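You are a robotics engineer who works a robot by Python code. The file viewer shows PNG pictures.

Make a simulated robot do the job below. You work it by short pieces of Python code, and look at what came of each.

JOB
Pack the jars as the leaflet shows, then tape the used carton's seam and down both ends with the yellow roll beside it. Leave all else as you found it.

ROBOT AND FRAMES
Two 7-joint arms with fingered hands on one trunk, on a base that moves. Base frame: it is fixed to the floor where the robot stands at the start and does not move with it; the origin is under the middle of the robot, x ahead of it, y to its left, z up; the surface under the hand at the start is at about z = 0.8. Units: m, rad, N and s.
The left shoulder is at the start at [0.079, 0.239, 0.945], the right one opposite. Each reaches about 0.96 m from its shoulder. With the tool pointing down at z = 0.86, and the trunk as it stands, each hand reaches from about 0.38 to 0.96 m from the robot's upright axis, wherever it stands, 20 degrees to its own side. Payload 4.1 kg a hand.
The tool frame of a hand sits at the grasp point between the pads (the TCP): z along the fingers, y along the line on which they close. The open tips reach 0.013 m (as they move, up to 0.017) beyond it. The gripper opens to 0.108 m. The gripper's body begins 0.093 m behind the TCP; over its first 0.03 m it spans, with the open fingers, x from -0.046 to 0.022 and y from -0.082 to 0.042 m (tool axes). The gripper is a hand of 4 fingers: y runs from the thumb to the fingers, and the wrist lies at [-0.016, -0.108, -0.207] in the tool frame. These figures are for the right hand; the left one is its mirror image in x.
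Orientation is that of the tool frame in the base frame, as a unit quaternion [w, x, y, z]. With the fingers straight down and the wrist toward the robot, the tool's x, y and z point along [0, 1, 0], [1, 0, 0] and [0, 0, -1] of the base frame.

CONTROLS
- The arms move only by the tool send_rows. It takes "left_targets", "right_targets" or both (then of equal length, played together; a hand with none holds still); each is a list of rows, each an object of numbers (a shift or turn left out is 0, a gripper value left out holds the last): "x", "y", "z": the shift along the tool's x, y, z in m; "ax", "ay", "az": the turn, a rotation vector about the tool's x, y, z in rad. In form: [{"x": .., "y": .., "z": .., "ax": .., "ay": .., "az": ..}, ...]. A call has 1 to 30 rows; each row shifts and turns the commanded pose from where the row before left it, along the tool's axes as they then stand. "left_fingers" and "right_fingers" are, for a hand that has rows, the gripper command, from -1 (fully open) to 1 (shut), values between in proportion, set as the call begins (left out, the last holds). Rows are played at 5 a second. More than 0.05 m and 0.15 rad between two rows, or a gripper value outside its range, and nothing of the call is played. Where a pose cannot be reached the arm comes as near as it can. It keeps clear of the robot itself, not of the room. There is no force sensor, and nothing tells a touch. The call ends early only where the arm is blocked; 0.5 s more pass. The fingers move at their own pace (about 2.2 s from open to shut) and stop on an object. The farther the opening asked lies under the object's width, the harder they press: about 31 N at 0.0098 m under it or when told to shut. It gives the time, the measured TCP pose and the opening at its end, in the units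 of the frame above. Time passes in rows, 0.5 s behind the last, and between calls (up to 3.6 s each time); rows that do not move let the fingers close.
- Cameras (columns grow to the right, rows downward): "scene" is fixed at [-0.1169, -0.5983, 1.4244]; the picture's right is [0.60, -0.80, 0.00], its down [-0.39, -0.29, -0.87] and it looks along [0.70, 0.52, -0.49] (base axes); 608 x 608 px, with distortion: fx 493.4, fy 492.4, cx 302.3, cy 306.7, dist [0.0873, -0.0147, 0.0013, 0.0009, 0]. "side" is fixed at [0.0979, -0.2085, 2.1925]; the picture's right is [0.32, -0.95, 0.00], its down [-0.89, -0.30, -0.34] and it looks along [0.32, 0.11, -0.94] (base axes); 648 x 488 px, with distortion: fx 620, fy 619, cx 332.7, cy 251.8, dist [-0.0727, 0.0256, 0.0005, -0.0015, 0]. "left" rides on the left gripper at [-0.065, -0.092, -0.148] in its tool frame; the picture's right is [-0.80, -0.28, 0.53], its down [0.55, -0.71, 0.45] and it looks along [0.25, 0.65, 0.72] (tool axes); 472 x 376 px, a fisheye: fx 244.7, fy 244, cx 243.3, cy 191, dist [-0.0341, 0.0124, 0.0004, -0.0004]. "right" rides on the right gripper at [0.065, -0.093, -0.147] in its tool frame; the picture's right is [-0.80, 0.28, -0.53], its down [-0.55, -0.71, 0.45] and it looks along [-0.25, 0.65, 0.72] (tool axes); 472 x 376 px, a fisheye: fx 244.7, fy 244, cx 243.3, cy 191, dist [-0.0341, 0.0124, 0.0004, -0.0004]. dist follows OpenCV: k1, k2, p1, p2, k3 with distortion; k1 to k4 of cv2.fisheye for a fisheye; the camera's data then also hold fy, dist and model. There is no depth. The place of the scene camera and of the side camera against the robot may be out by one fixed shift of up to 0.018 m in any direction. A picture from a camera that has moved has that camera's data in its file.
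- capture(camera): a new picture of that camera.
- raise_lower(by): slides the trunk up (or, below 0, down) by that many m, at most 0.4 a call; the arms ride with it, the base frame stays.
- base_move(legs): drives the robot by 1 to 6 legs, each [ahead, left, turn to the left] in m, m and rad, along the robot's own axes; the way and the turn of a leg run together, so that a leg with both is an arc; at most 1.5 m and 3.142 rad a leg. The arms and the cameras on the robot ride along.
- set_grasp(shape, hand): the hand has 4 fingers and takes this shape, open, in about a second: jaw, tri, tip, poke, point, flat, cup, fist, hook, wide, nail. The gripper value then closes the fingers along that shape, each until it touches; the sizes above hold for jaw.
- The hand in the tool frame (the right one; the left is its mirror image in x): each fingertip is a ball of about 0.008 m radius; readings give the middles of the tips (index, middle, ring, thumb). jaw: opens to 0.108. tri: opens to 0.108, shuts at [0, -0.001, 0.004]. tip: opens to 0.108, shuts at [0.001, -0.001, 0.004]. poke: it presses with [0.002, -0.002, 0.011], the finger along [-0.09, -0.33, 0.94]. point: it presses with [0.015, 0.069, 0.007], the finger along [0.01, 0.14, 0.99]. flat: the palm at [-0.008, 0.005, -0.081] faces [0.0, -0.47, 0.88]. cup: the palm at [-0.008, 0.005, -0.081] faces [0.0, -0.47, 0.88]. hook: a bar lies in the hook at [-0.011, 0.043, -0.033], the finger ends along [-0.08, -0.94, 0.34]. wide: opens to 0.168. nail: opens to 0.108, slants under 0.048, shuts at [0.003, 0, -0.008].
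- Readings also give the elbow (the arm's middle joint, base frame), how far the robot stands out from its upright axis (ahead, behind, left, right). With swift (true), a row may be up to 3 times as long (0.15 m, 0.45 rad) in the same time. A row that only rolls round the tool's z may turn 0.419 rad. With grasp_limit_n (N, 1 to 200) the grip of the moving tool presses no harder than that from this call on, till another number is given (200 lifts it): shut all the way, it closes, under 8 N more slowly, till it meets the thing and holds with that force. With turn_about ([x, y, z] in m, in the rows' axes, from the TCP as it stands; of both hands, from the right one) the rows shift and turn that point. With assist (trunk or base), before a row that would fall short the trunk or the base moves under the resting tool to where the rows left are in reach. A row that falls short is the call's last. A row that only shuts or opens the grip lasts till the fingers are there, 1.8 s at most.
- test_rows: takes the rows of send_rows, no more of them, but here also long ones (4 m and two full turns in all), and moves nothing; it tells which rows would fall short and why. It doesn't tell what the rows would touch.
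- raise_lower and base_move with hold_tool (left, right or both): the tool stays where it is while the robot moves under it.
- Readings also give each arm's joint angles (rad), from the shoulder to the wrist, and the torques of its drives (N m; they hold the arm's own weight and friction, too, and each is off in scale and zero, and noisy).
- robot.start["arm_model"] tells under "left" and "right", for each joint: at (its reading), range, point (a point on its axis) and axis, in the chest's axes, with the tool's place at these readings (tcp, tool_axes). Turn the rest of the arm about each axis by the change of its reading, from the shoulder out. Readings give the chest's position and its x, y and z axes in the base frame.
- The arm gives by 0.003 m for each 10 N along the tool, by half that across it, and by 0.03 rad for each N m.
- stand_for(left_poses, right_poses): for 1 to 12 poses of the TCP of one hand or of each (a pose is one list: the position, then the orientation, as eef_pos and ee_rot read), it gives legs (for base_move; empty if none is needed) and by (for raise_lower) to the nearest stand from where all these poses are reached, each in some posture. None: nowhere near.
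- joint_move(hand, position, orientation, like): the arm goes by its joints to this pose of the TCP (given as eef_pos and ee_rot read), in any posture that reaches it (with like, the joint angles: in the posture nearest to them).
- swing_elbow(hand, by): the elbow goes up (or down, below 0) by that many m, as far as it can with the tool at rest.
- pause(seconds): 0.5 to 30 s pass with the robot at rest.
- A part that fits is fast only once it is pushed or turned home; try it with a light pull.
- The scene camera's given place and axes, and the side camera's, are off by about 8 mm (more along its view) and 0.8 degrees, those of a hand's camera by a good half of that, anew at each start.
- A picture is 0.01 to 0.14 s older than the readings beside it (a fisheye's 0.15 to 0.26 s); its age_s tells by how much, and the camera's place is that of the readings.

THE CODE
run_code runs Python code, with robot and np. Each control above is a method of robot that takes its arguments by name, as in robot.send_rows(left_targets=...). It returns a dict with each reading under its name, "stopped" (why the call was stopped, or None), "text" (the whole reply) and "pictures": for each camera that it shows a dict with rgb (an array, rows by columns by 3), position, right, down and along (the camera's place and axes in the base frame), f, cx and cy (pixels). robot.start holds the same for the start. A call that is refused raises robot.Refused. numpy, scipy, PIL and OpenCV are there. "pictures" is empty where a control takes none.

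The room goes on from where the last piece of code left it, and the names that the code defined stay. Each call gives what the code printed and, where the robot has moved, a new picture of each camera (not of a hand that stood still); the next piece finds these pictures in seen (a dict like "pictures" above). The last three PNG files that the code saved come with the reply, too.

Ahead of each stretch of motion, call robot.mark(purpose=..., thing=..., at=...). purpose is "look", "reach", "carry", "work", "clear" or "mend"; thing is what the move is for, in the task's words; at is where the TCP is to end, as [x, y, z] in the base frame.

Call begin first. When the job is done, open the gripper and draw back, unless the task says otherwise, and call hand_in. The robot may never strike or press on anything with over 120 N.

Request:
begin()

```text
The code runs in /workdir/runs/start0.
time_s: 0.0
left_eef_pos: [0.5019, 0.4486, 0.9541]
left_ee_rot: [0.0, 0.707, 0.707, 0.0]
left_grip_width: 0.1074
left_shape: jaw
left_fingertips: [[-0.0096, 0.0605, 0.0043], [0.0102, 0.062, 0.004], [0.0285, 0.0628, -0.0002], [0.0069, -0.0617, 0.003]]
left_joint angles: [0.421, 1.545, 0.25, 2.208, 1.51, -1.621, 0.74]
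left_joint torques: [8.39, 18.83, 7.93, -1.94, -1.02, 0.53, 0.17]
left_elbow: [0.1528, 0.6151, 0.9659]
right_eef_pos: [0.6683, -0.0241, 1.0395]
right_ee_rot: [0.0, 0.707, 0.707, -0.002]
right_grip_width: 0.1075
right_shape: jaw
right_fingertips: [[0.0083, 0.061, 0.0045], [-0.0098, 0.0614, 0.0039], [-0.0283, 0.0615, -0.0006], [-0.0068, -0.0612, 0.002]]
right_joint angles: [1.852, 0.724, -0.991, 1.281, -1.859, 1.681, -2.234]
right_joint torques: [20.85, 4.91, 9.7, -2.05, -0.07, -0.53, 0.09]
right_elbow: [0.4323, -0.3214, 1.1204]
trunk travel left (down, up): [-0.45, 0.49]
robot x, y, heading: [-0.0035, 0.001, 0.004]
stands out: [0.75, 0.289, 0.691, 0.403]
chest position: [0.0034, 0.0017, 0.9424]
chest axes: [[1.0, 0.0, -0.0037], [0.0, 1.0, -0.0016], [0.0037, 0.0016, 1.0]]
at 0 s; pictures: scene, right, left, side
```

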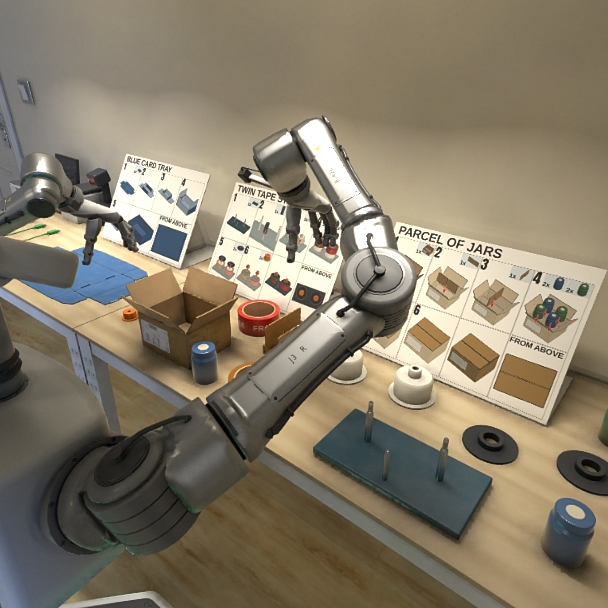

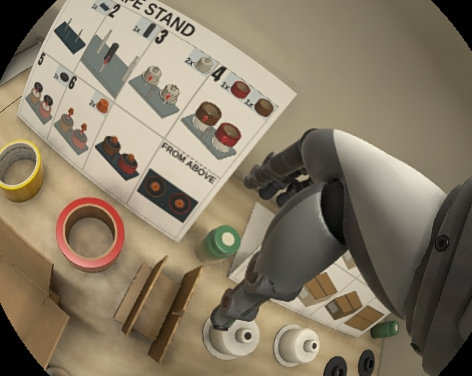

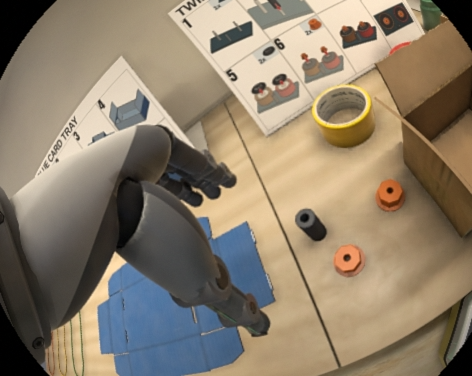

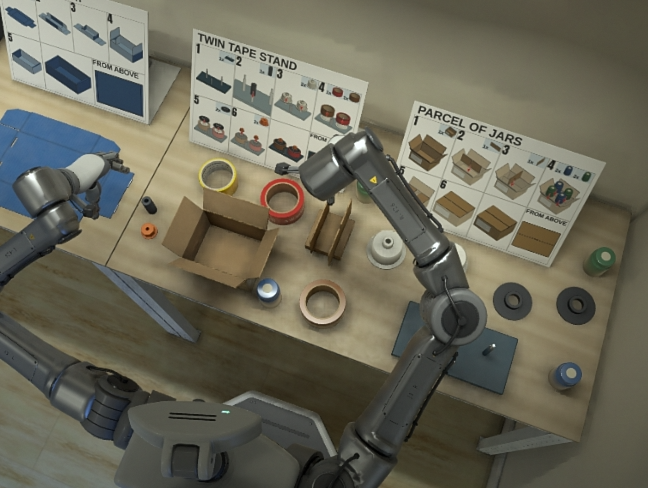

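```python
from PIL import Image
import cv2, os
print(robot.start.keys())
S=robot.start['pictures']
for k,v in S.items():
    print(k,{a:(b if a!='rgb' else b.shape) for a,b in v.items()})
def crop(p,box,s,name):
    im=Image.fromarray(p['rgb'] if isinstance(p,dict) else p).crop(box)
    im=im.resize((int(im.width*s),int(im.height*s)),Image.LANCZOS); im.save(name)
crop(S['scene'],(370,210,608,430),4.5,'a.png')
crop(S['side'],(390,90,620,280),5,'b.png')
crop(S['side'],(140,140,420,340),4,'c.png')
print(robot.start['arm_model'])
print([m for m in dir(robot) if not m.startswith('_')])
```

```text
dict_keys(['stopped', 'text', 'time_s', 'left_eef_pos', 'left_ee_rot', 'left_grip_width', 'left_shape', 'left_fingertips', 'left_joint angles', 'left_joint torques', 'left_elbow', 'right_eef_pos', 'right_ee_rot', 'right_grip_width', 'right_shape', 'right_fingertips', 'right_joint angles', 'right_joint torques', 'right_elbow', 'trunk travel left (down, up)', 'robot x, y, heading', 'stands out', 'chest position', 'chest axes', 'pictures', 'arm_model'])
scene {'position': array([-0.1169, -0.5983,  1.4244]), 'right': array([ 0.5988, -0.8009,  0.    ]), 'down': array([-0.392 , -0.2931, -0.872 ]), 'along': array([ 0.6984,  0.5221, -0.4895]), 'f': 493.4, 'cx': 302.3, 'cy': 306.7, 'fy': 492.4, 'dist': array([ 0.0873, -0.0147,  0.0013,  0.0009,  0.    ]), 'model': 'radial', 'age_s': 0.079, 'rgb': (608, 608, 3)}
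right {'position': array([0.5749, 0.0411, 1.1854]), 'right': array([ 0.2843, -0.7977,  0.5318]), 'down': array([-0.7066, -0.5492, -0.4461]), 'along': array([ 0.6479, -0.249 , -0.7199]), 'f': 244.7, 'cx': 243.3, 'cy': 191.0, 'fy': 244.0, 'dist': array([-0.0341,  0.0124,  0.0004, -0.0004]), 'model': 'fisheye', 'age_s': 0.234, 'rgb': (376, 472, 3)}
left {'position': array([0.4104, 0.3838, 1.102 ]), 'right': array([-0.2824, -0.799 , -0.531 ]), 'down': array([-0.7069,  0.5475, -0.448 ]), 'along': array([ 0.6486,  0.2488, -0.7193]), 'f': 244.7, 'cx': 243.3, 'cy': 191.0, 'fy': 244.0, 'dist': array([-0.0341,  0.0124,  0.0004, -0.0004]), 'model': 'fisheye', 'age_s': 0.237, 'rgb': (376, 472, 3)}
side {'position': array([ 0.0979, -0.2085,  2.1925]), 'right': array([ 0.3241, -0.946 ,  0.    ]), 'down': array([-0.8893, -0.3046, -0.3412]), 'along': array([ 0.3228,  0.1106, -0.94  ]), 'f': 620.0, 'cx': 332.7, 'cy': 251.8, 'fy': 619.0, 'dist': array([-0.0727,  0.0256,  0.0005, -0.0015,  0.    ]), 'model': 'radial', 'age_s': 0.074, 'rgb': (488, 648, 3)}
{'left': {'at': [0.41993, 1.54497, 0.24976, 2.20784, 1.51023, -1.62211, 0.73985], 'range': [[-1.15192, 2.96706], [-0.40143, 2.56563], [-2.56563, 2.56563], [0.03491, 2.51327], [-2.86234, 2.86234], [-2.00713, 2.00713], [-3.00197, 3.00197]], 'point': [[0.0665, 0.1641, 0.0008], [0.0753, 0.2371, 0.0028], [0.0903, 0.351, 0.0031], [0.1501, 0.6134, 0.0231], [0.2268, 0.5653, 0.086], [0.3864, 0.462, 0.222], [0.4197, 0.4621, 0.1783]], 'axis': [[0.0011, -0.9549, -0.2971], [0.9117, -0.1211, 0.3927], [-0.1305, -0.9915, -0.0029], [0.6028, -0.077, -0.7941], [-0.5551, 0.6744, -0.4868], [-0.5355, -0.7376, -0.4112], [-0.6071, -0.0022, 0.7946]], 'slides': [False, False, False, False, False, False, False], 'tcp': [0.496, 0.4464, 0.0158], 'tool_axes': [[-0.0002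, 1.0, 0.0026], [1.0, 0.0002, 0.0066], [0.0066, 0.0026, -1.0]]}, 'right': {'at': [1.85092, 0.72361, -0.99065, 1.28055, -1.8593, 1.68005, -2.2342], 'range': [[-1.15192, 2.96706], [-0.40143, 2.56563], [-2.56563, 2.56563], [0.03491, 2.51327], [-2.86234, 2.86234], [-2.00713, 2.00713], [-3.00197, 3.00197]], 'point': [[0.0665, -0.1672, 0.0003], [0.0873, -0.2326, 0.0268], [0.1877, -0.2693, 0.0687], [0.4278, -0.3259, 0.1782], [0.497, -0.2612, 0.2345], [0.5505, -0.0454, 0.3067], [0.5839, -0.0453, 0.263]], 'axis': [[-0.0011, -0.9558, 0.2939], [0.28, -0.2825, -0.9175], [0.8747, -0.3188, 0.3651], [-0.451, -0.2597, 0.8539], [0.4203, 0.7822, 0.4599], [-0.6265, 0.6168, -0.4765], [0.6067, 0.0021, -0.7949]], 'slides': [False, False, False, False, False, False, False], 'tcp': [0.66, -0.0287, 0.1004], 'tool_axes': [[-0.0003, 1.0, 0.0024], [1.0, 0.0003, 0.0061], [0.0061, 0.0024, -1.0]]}}
['Refused', 'start']
at 0 s; pictures: a.png, b.png, c.png
```

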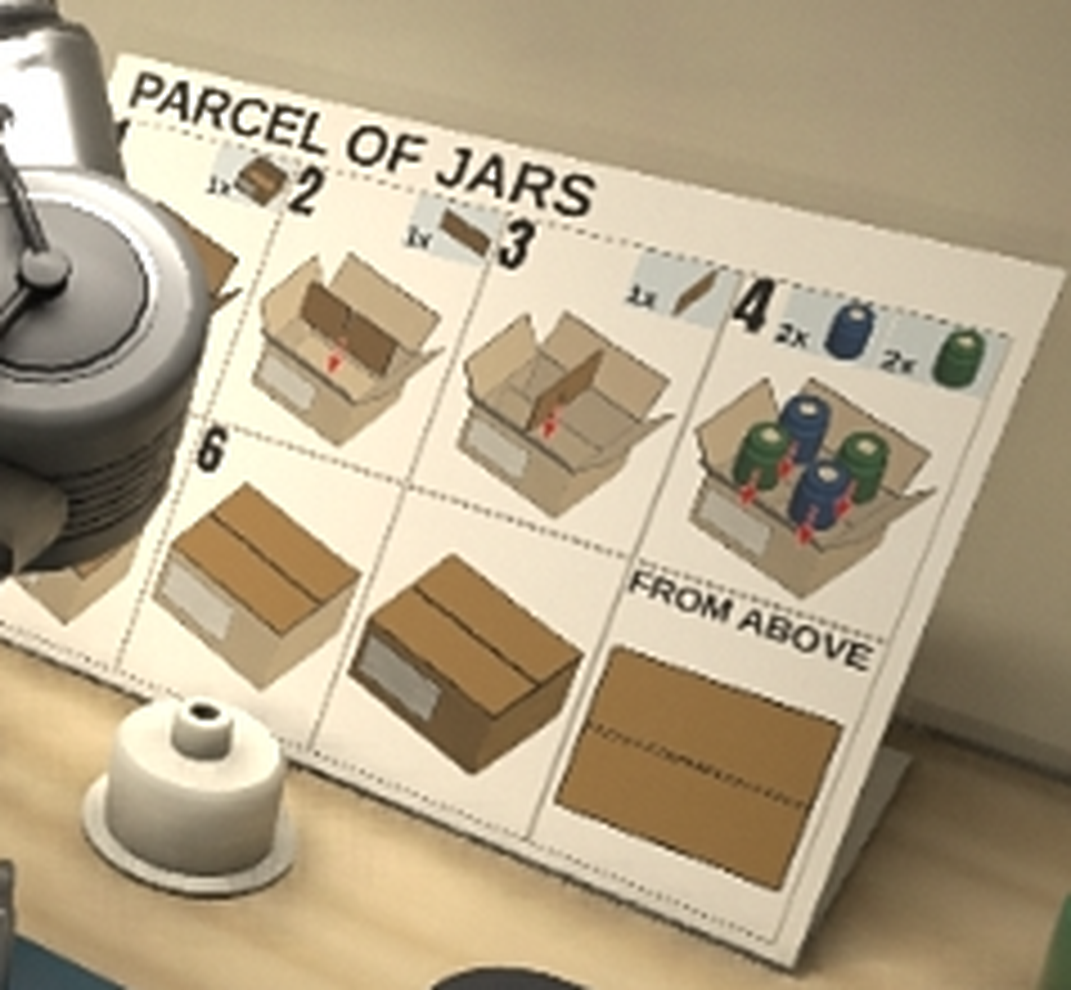

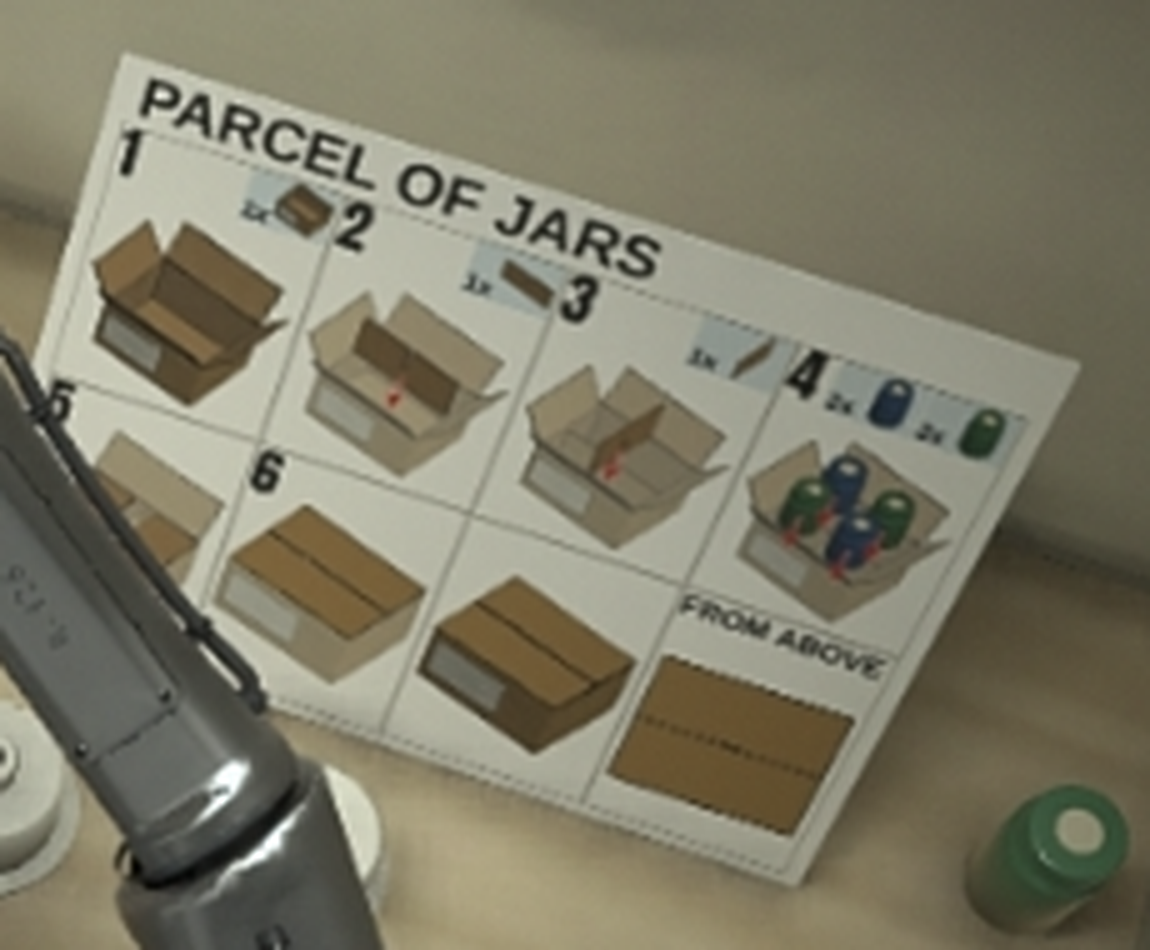

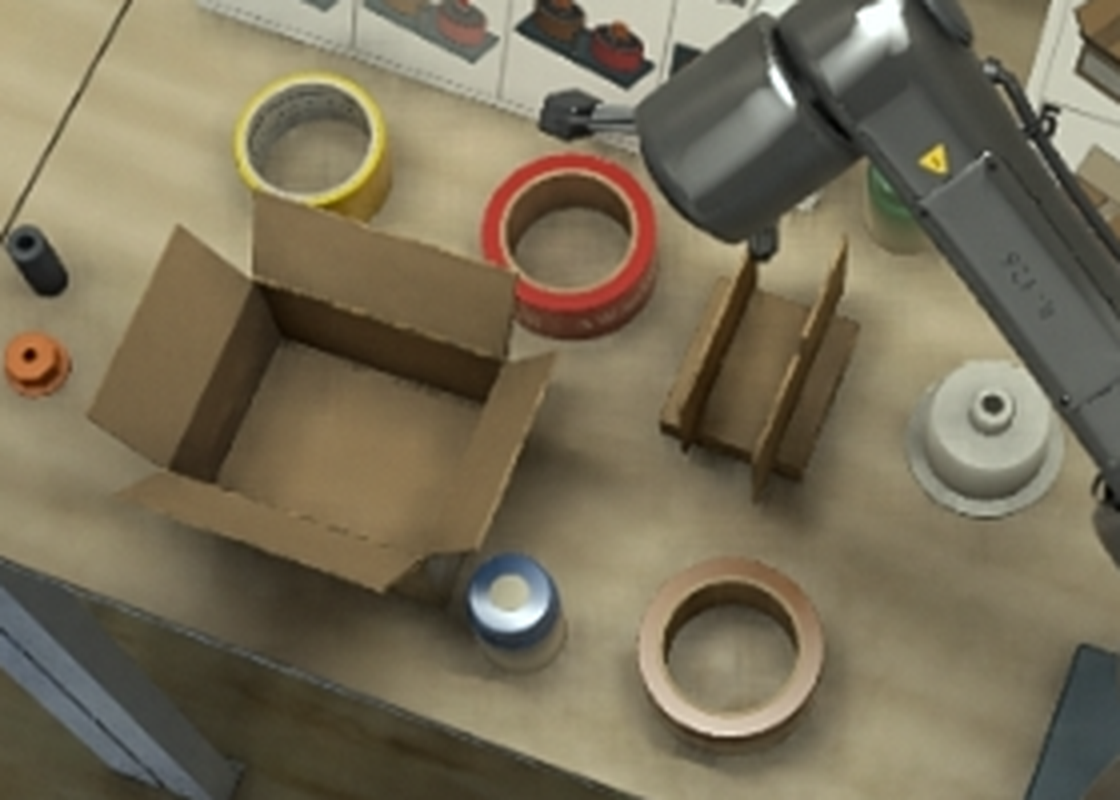

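```python
crop(S['scene'],(100,230,320,400),5.5,'a.png')
crop(S['right'],(0,120,300,376),4,'b.png')
crop(S['left'],(260,0,472,280),4,'c.png')
```

```text
at 0 s; pictures: a.png, b.png, c.png
```

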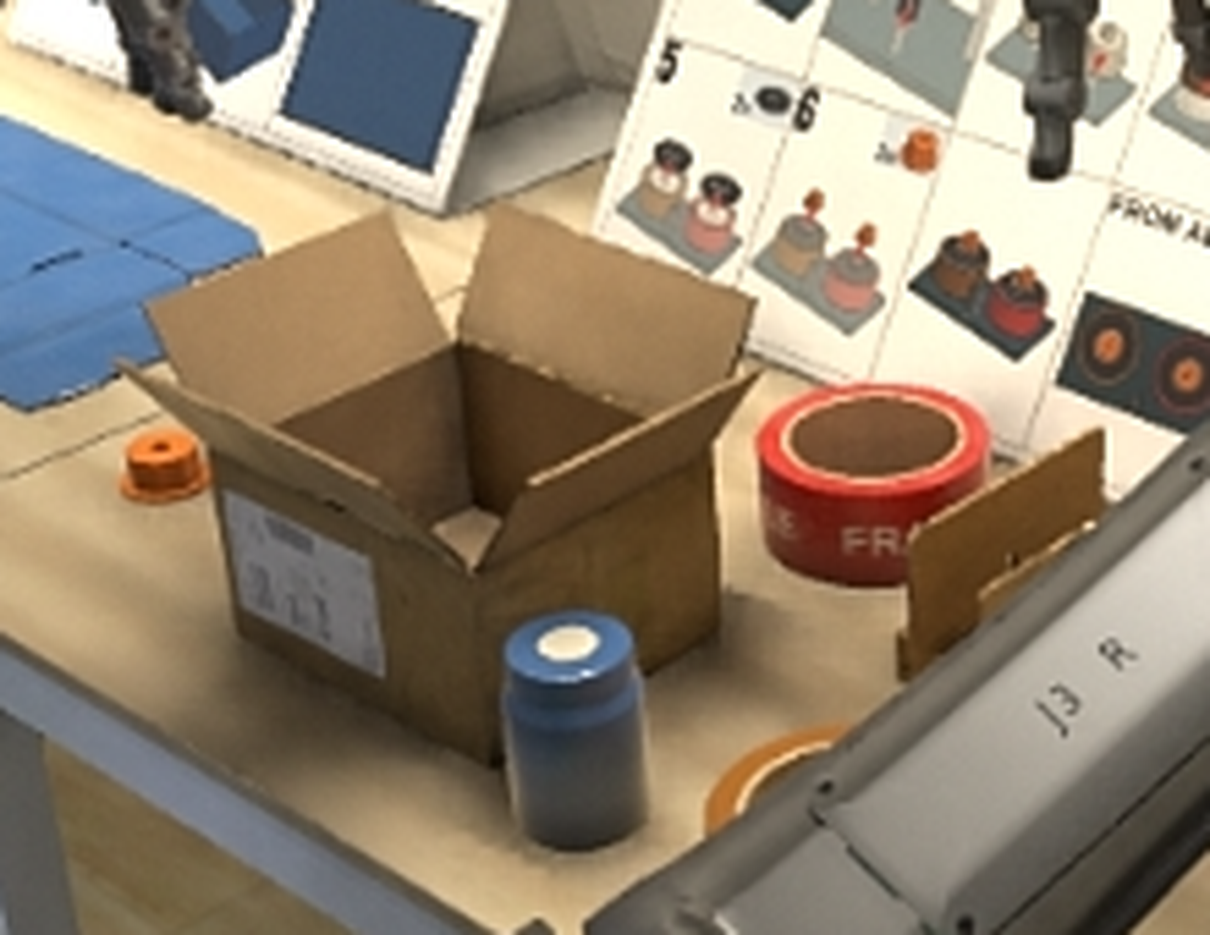

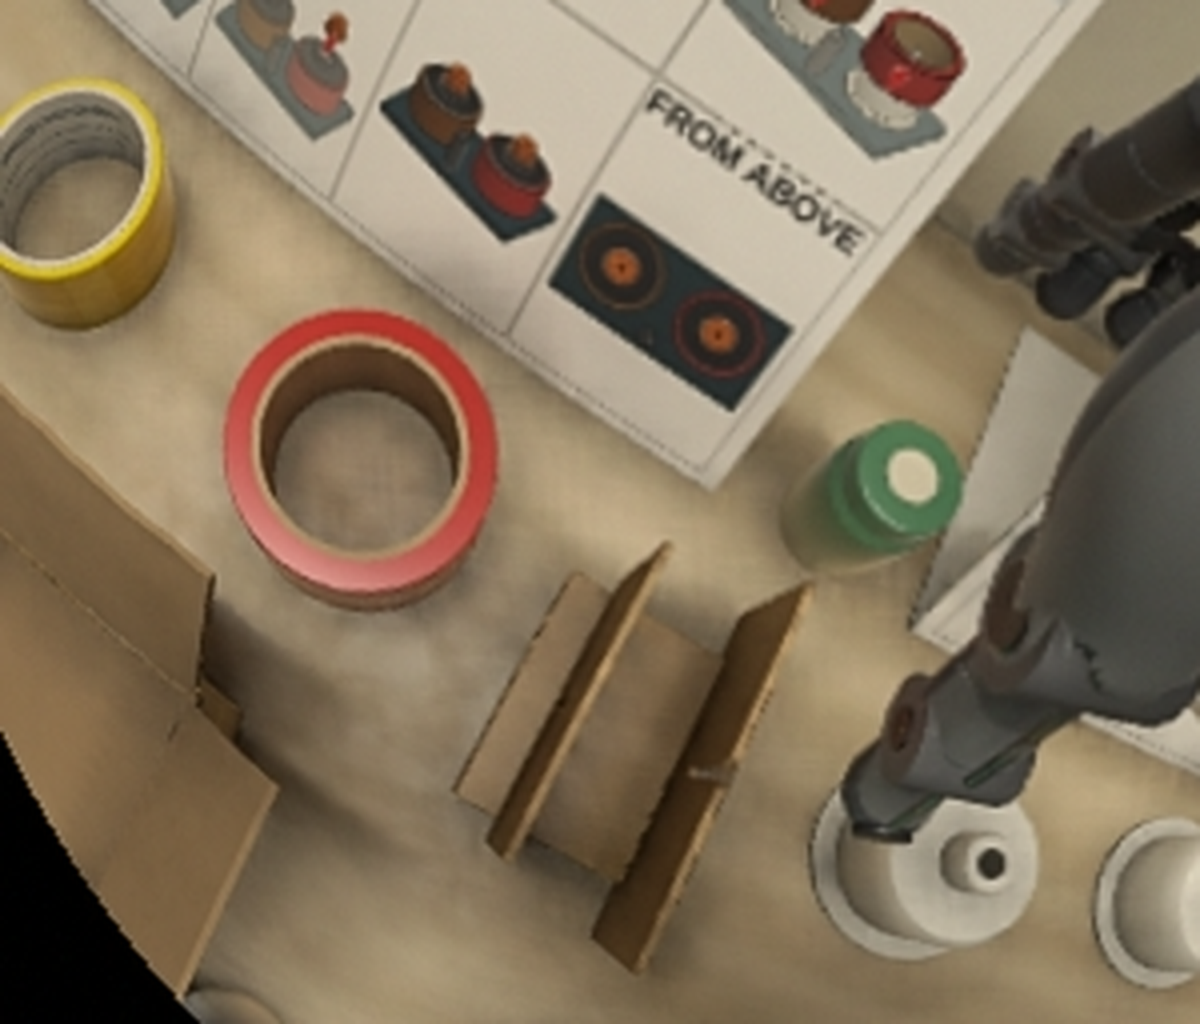

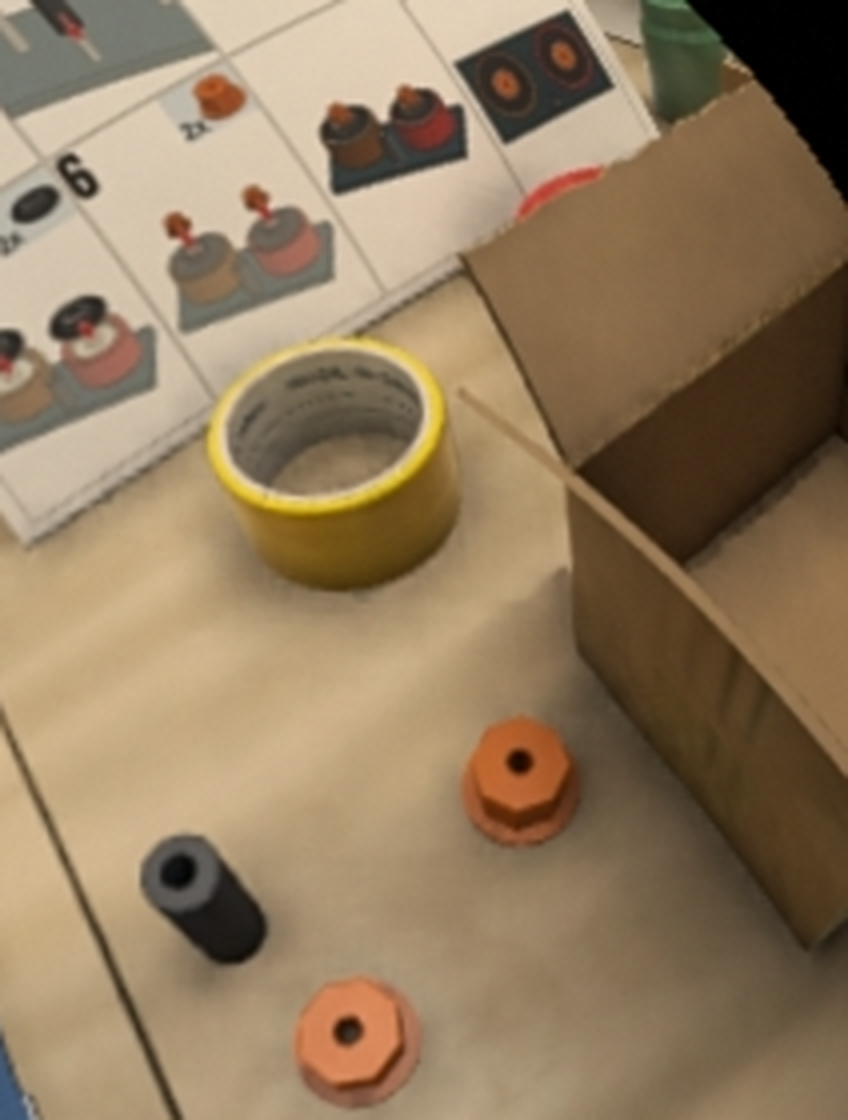

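```python
from scipy.spatial.transform import Rotation as Rot
from scipy.optimize import least_squares
np.set_printoptions(precision=4,suppress=True,linewidth=160)
def K(p): return np.array([[p['f'],0,p['cx']],[0,p['fy'],p['cy']],[0,0,1.]])
def Rc(p):
    R=np.array([p['right'],p['down'],p['along']],float)
    u,s,vt=np.linalg.svd(R); return u@vt
def proj(p,X):
    X=np.atleast_2d(np.array(X,float)); c=(X-p['position'])@Rc(p).T
    d=p['dist']
    if p['model']=='fisheye':
        r=np.hypot(c[:,0],c[:,1]); th=np.arctan2(r,c[:,2])
        thd=th*(1+d[0]*th**2+d[1]*th**4+d[2]*th**6+d[3]*th**8)
        x=c[:,0]/np.maximum(r,1e-12)*thd; y=c[:,1]/np.maximum(r,1e-12)*thd
    else:
        a=c[:,0]/c[:,2]; b=c[:,1]/c[:,2]; r2=a*a+b*b
        k=1+d[0]*r2+d[1]*r2**2+d[4]*r2**3
        x=a*k+2*d[2]*a*b+d[3]*(r2+2*a*a); y=b*k+d[2]*(r2+2*b*b)+2*d[3]*a*b
    return np.stack([p['f']*x+p['cx'],p['fy']*y+p['cy']],1)
def ray(p,uv):
    d=p['dist']; x=(uv[0]-p['cx'])/p['f']; y=(uv[1]-p['cy'])/p['fy']
    if p['model']=='fisheye':
        thd=np.hypot(x,y); th=thd
        for i in range(20): th=thd/(1+d[0]*th**2+d[1]*th**4+d[2]*th**6+d[3]*th**8)
        c=np.array([x/max(thd,1e-12)*np.sin(th),y/max(thd,1e-12)*np.sin(th),np.cos(th)])
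    else:
        q=cv2.undistortPoints(np.array([[uv]],float),K(p),np.array(d,float))[0,0]
        c=np.array([q[0],q[1],1]); c/=np.linalg.norm(c)
    return Rc(p).T@c
def onz(p,uv,z):
    r=ray(p,uv); return p['position']+r*(z-p['position'][2])/r[2]
def onplane(p,uv,P0,n):
    r=ray(p,uv); return p['position']+r*np.dot(np.array(P0)-p['position'],n)/np.dot(r,n)
def tri(obs):
    A=np.zeros((3,3)); b=np.zeros(3)
    for p,uv in obs:
        r=ray(p,uv); M=np.eye(3)-np.outer(r,r); A+=M; b+=M@p['position']
    X=np.linalg.solve(A,b)
    return X,[np.round(proj(p,X)[0]-uv,1) for p,uv in obs]
r=robot.capture(camera='side'); print(r.keys(), r['text'], r['pictures'].keys())
r2=robot.capture(camera='side')
print(np.abs(r['pictures']['side']['rgb'].astype(float)-r2['pictures']['side']['rgb']).mean(), r2.get('time_s'))
```

```text
dict_keys(['stopped', 'text', 'taken', 'pictures']) taken dict_keys(['side'])
0.815489442083249 None
at 0 s; pictures: none, as the robot has not moved
```

```python
from PIL import ImageDraw
def cap(c,n=4):
    ps=[robot.capture(camera=c)['pictures'][c] for i in range(n)]
    p=dict(ps[-1]); p['rgb']=np.mean([q['rgb'] for q in ps],0).round().astype(np.uint8); return p
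def zoom(p,box,s,name,pts=None,lines=None,gam=1.0,step=10):
    x0,y0,x1,y1=box
    a=p['rgb'] if isinstance(p,dict) else p
    if gam!=1: a=(255*(a/255.)**gam).astype(np.uint8)
    im=Image.fromarray(a).crop(box).resize((int((x1-x0)*s),int((y1-y0)*s)),Image.BICUBIC)
    d=ImageDraw.Draw(im)
    f=lambda u,v:((u-x0+.5)*s,(v-y0+.5)*s)
    for u in range((x0//step+1)*step,x1,step):
        X,_=f(u,0); d.line([X,0,X,8],fill=(0,255,255)); d.text((X-8,9),str(u),fill=(0,255,255))
    for v in range((y0//step+1)*step,y1,step):
        _,Y=f(0,v); d.line([0,Y,8,Y],fill=(0,255,255)); d.text((10,Y-5),str(v),fill=(0,255,255))
    if pts is not None:
        for u,v in proj(p,pts):
            X,Y=f(u,v); d.ellipse([X-2,Y-2,X+2,Y+2],outline=(255,0,255))
    if lines is not None:
        for L in lines:
            L=np.array(L,float); Q=np.concatenate([np.linspace(L[i],L[i+1],8) for i in range(len(L)-1)])
            d.line([f(u,v) for u,v in proj(p,Q)],fill=(0,255,0),width=1)
    im.save(name)
def uz(box,s,X,Y): return np.array([box[0]+X/s-.5,box[1]+Y/s-.5])
P0={c:cap(c,8) for c in ['scene','side','left','right']}
zoom(P0['side'],(150,150,310,310),7,'a.png',gam=.8)
zoom(P0['scene'],(115,255,255,395),8,'b.png',gam=.8)
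zoom(P0['left'],(300,10,472,250),5,'c.png',gam=.8)
```

```text
at 0 s; pictures: a.png, b.png, c.png
```

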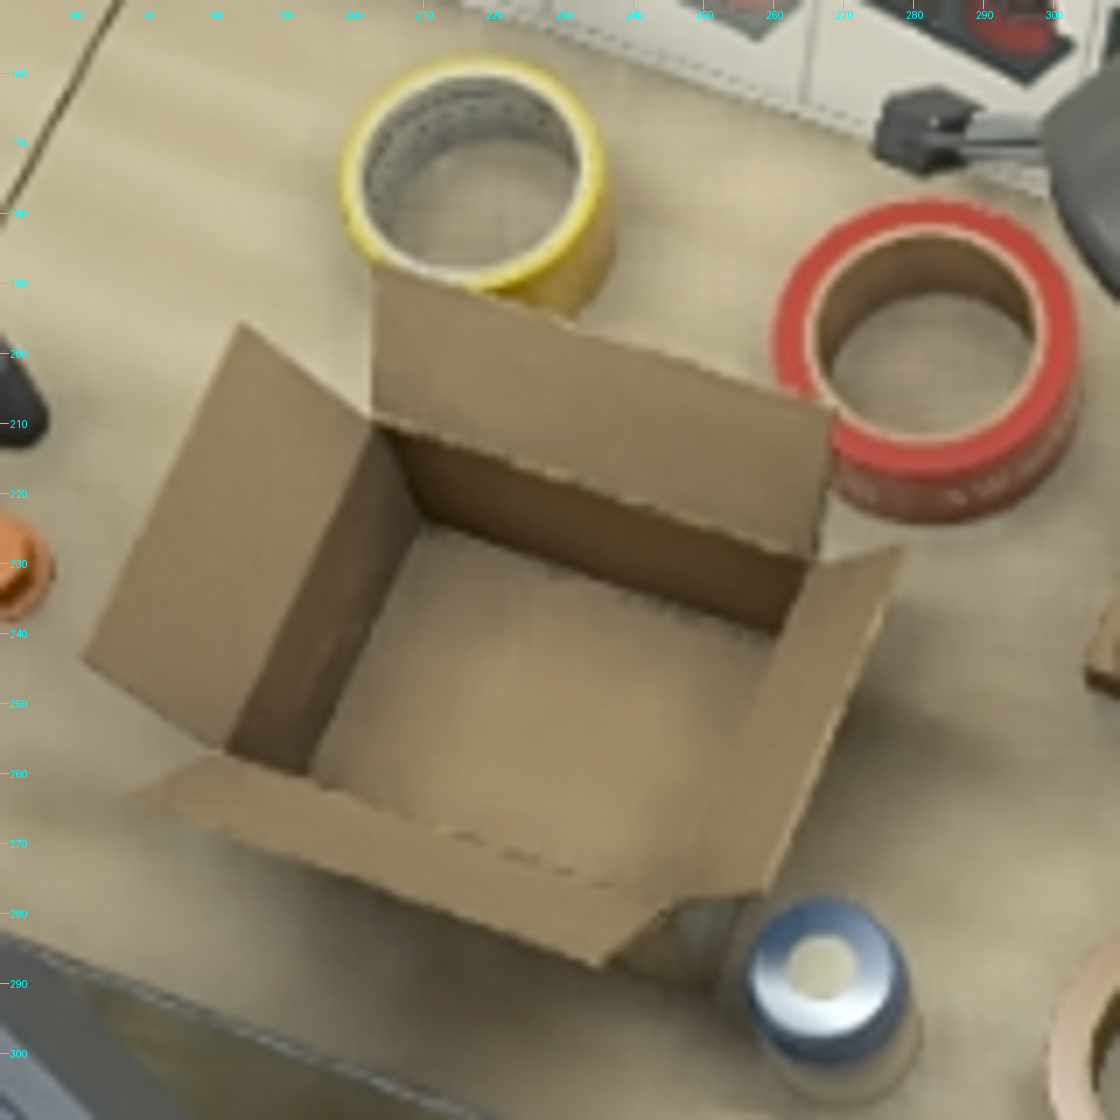

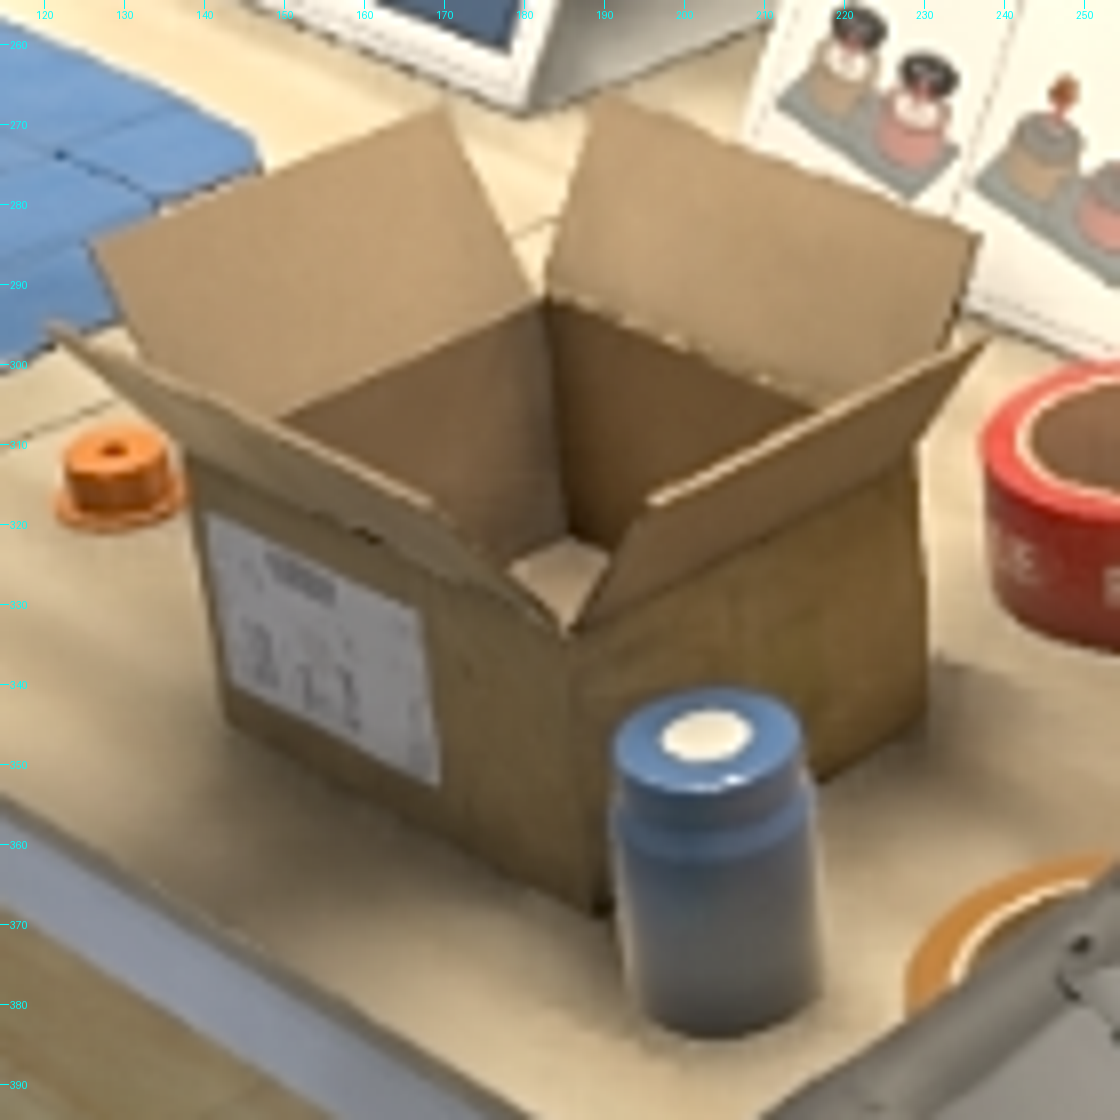

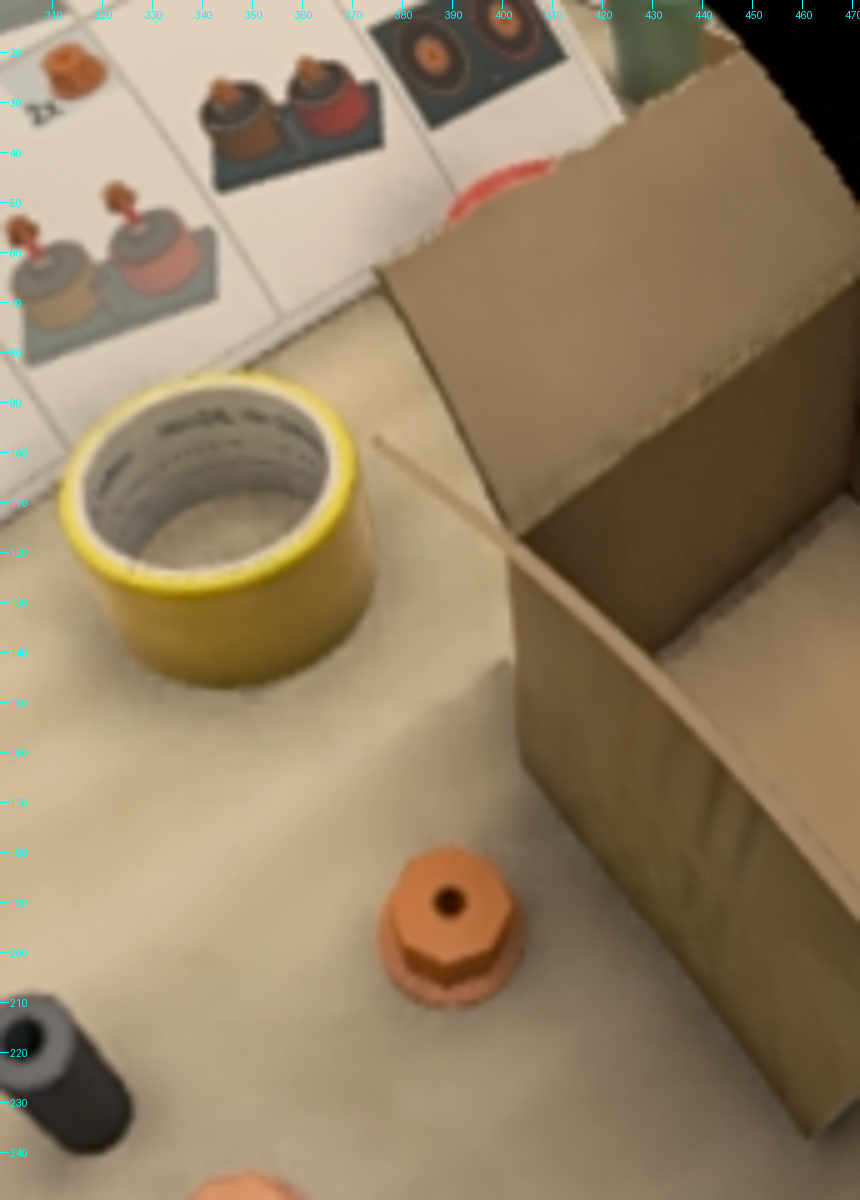

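```python
zoom(P0['side'],(280,120,420,280),7,'a.png',gam=.8)
zoom(P0['scene'],(230,230,450,420),5.5,'b.png',gam=.8)
zoom(P0['right'],(40,180,340,376),4.5,'c.png',gam=.8)
```

```text
at 0 s; pictures: a.png, b.png, c.png
```

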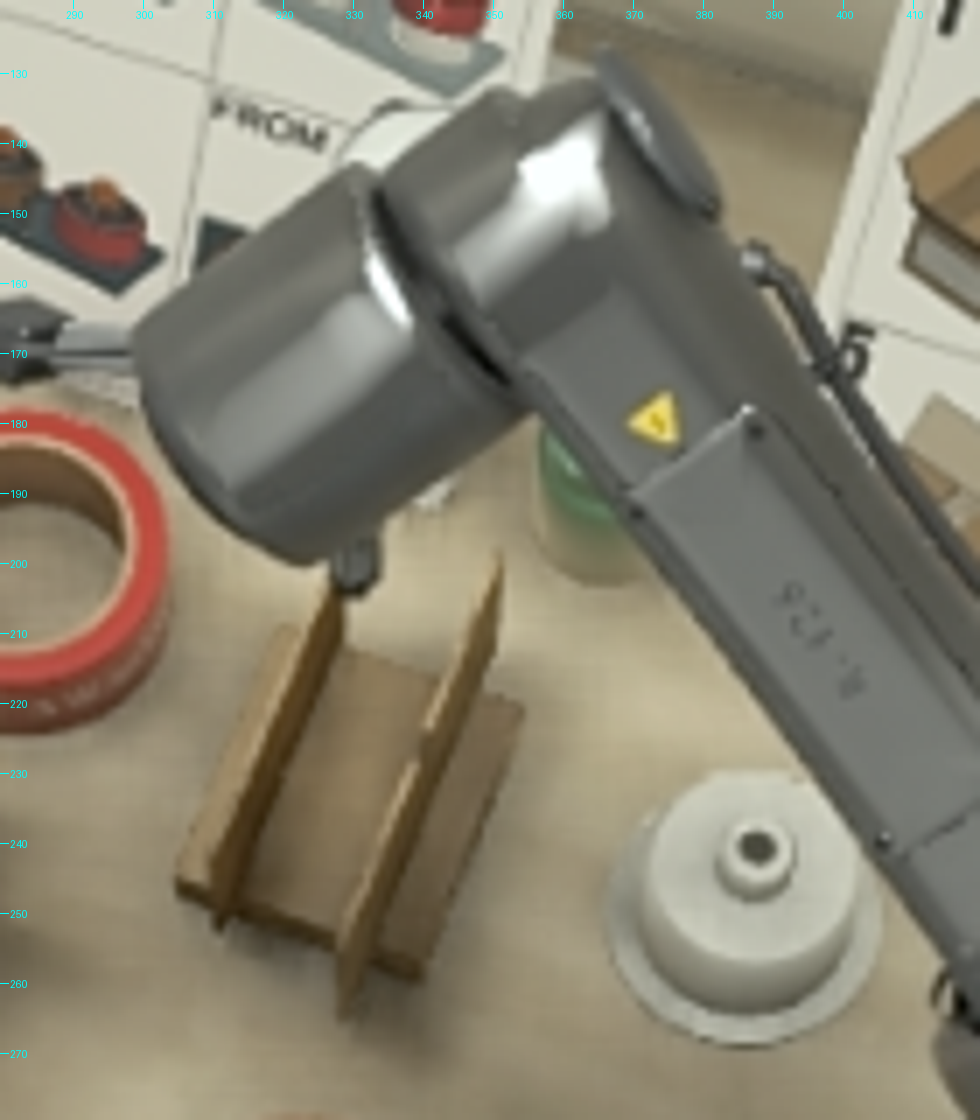

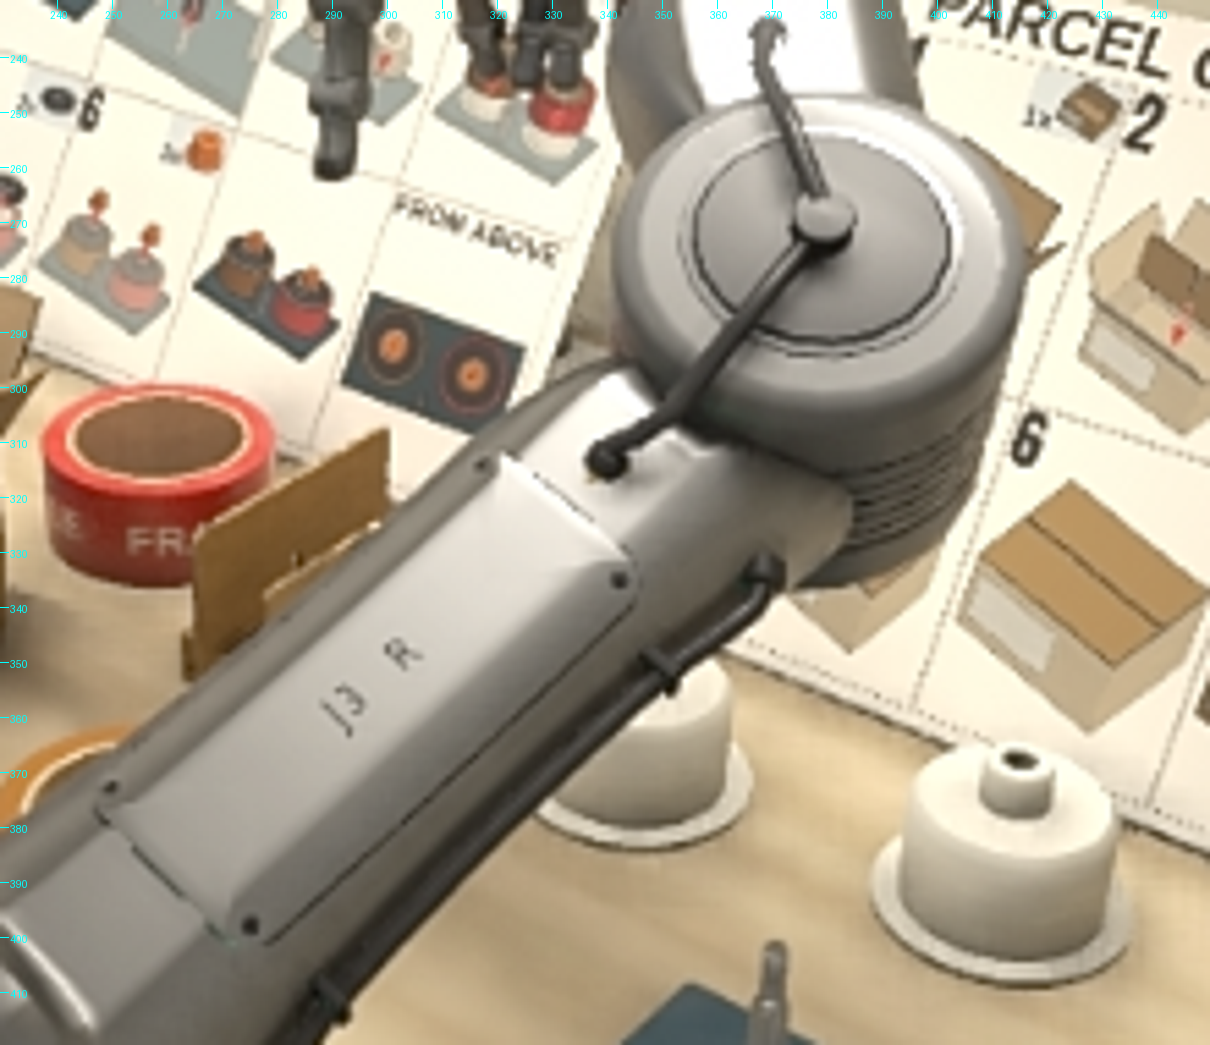

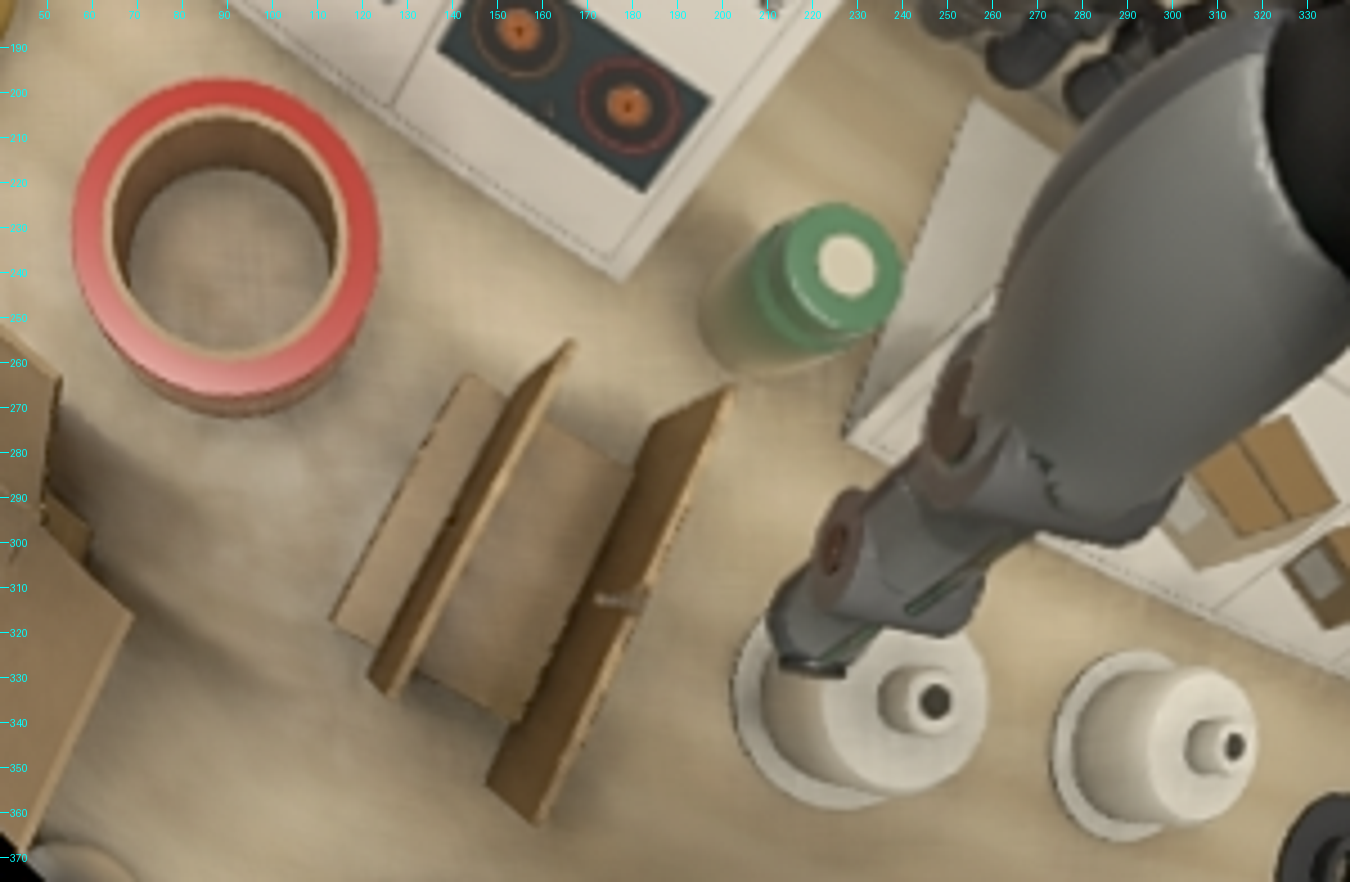

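```python
zoom(P0['side'],(430,200,648,460),4.5,'a.png',gam=.8)
zoom(P0['scene'],(300,340,608,608),4,'b.png',gam=.8)
zoom(P0['right'],(260,250,440,376),6,'c.png',gam=.8)
```

```text
at 0 s; pictures: a.png, b.png, c.png
```

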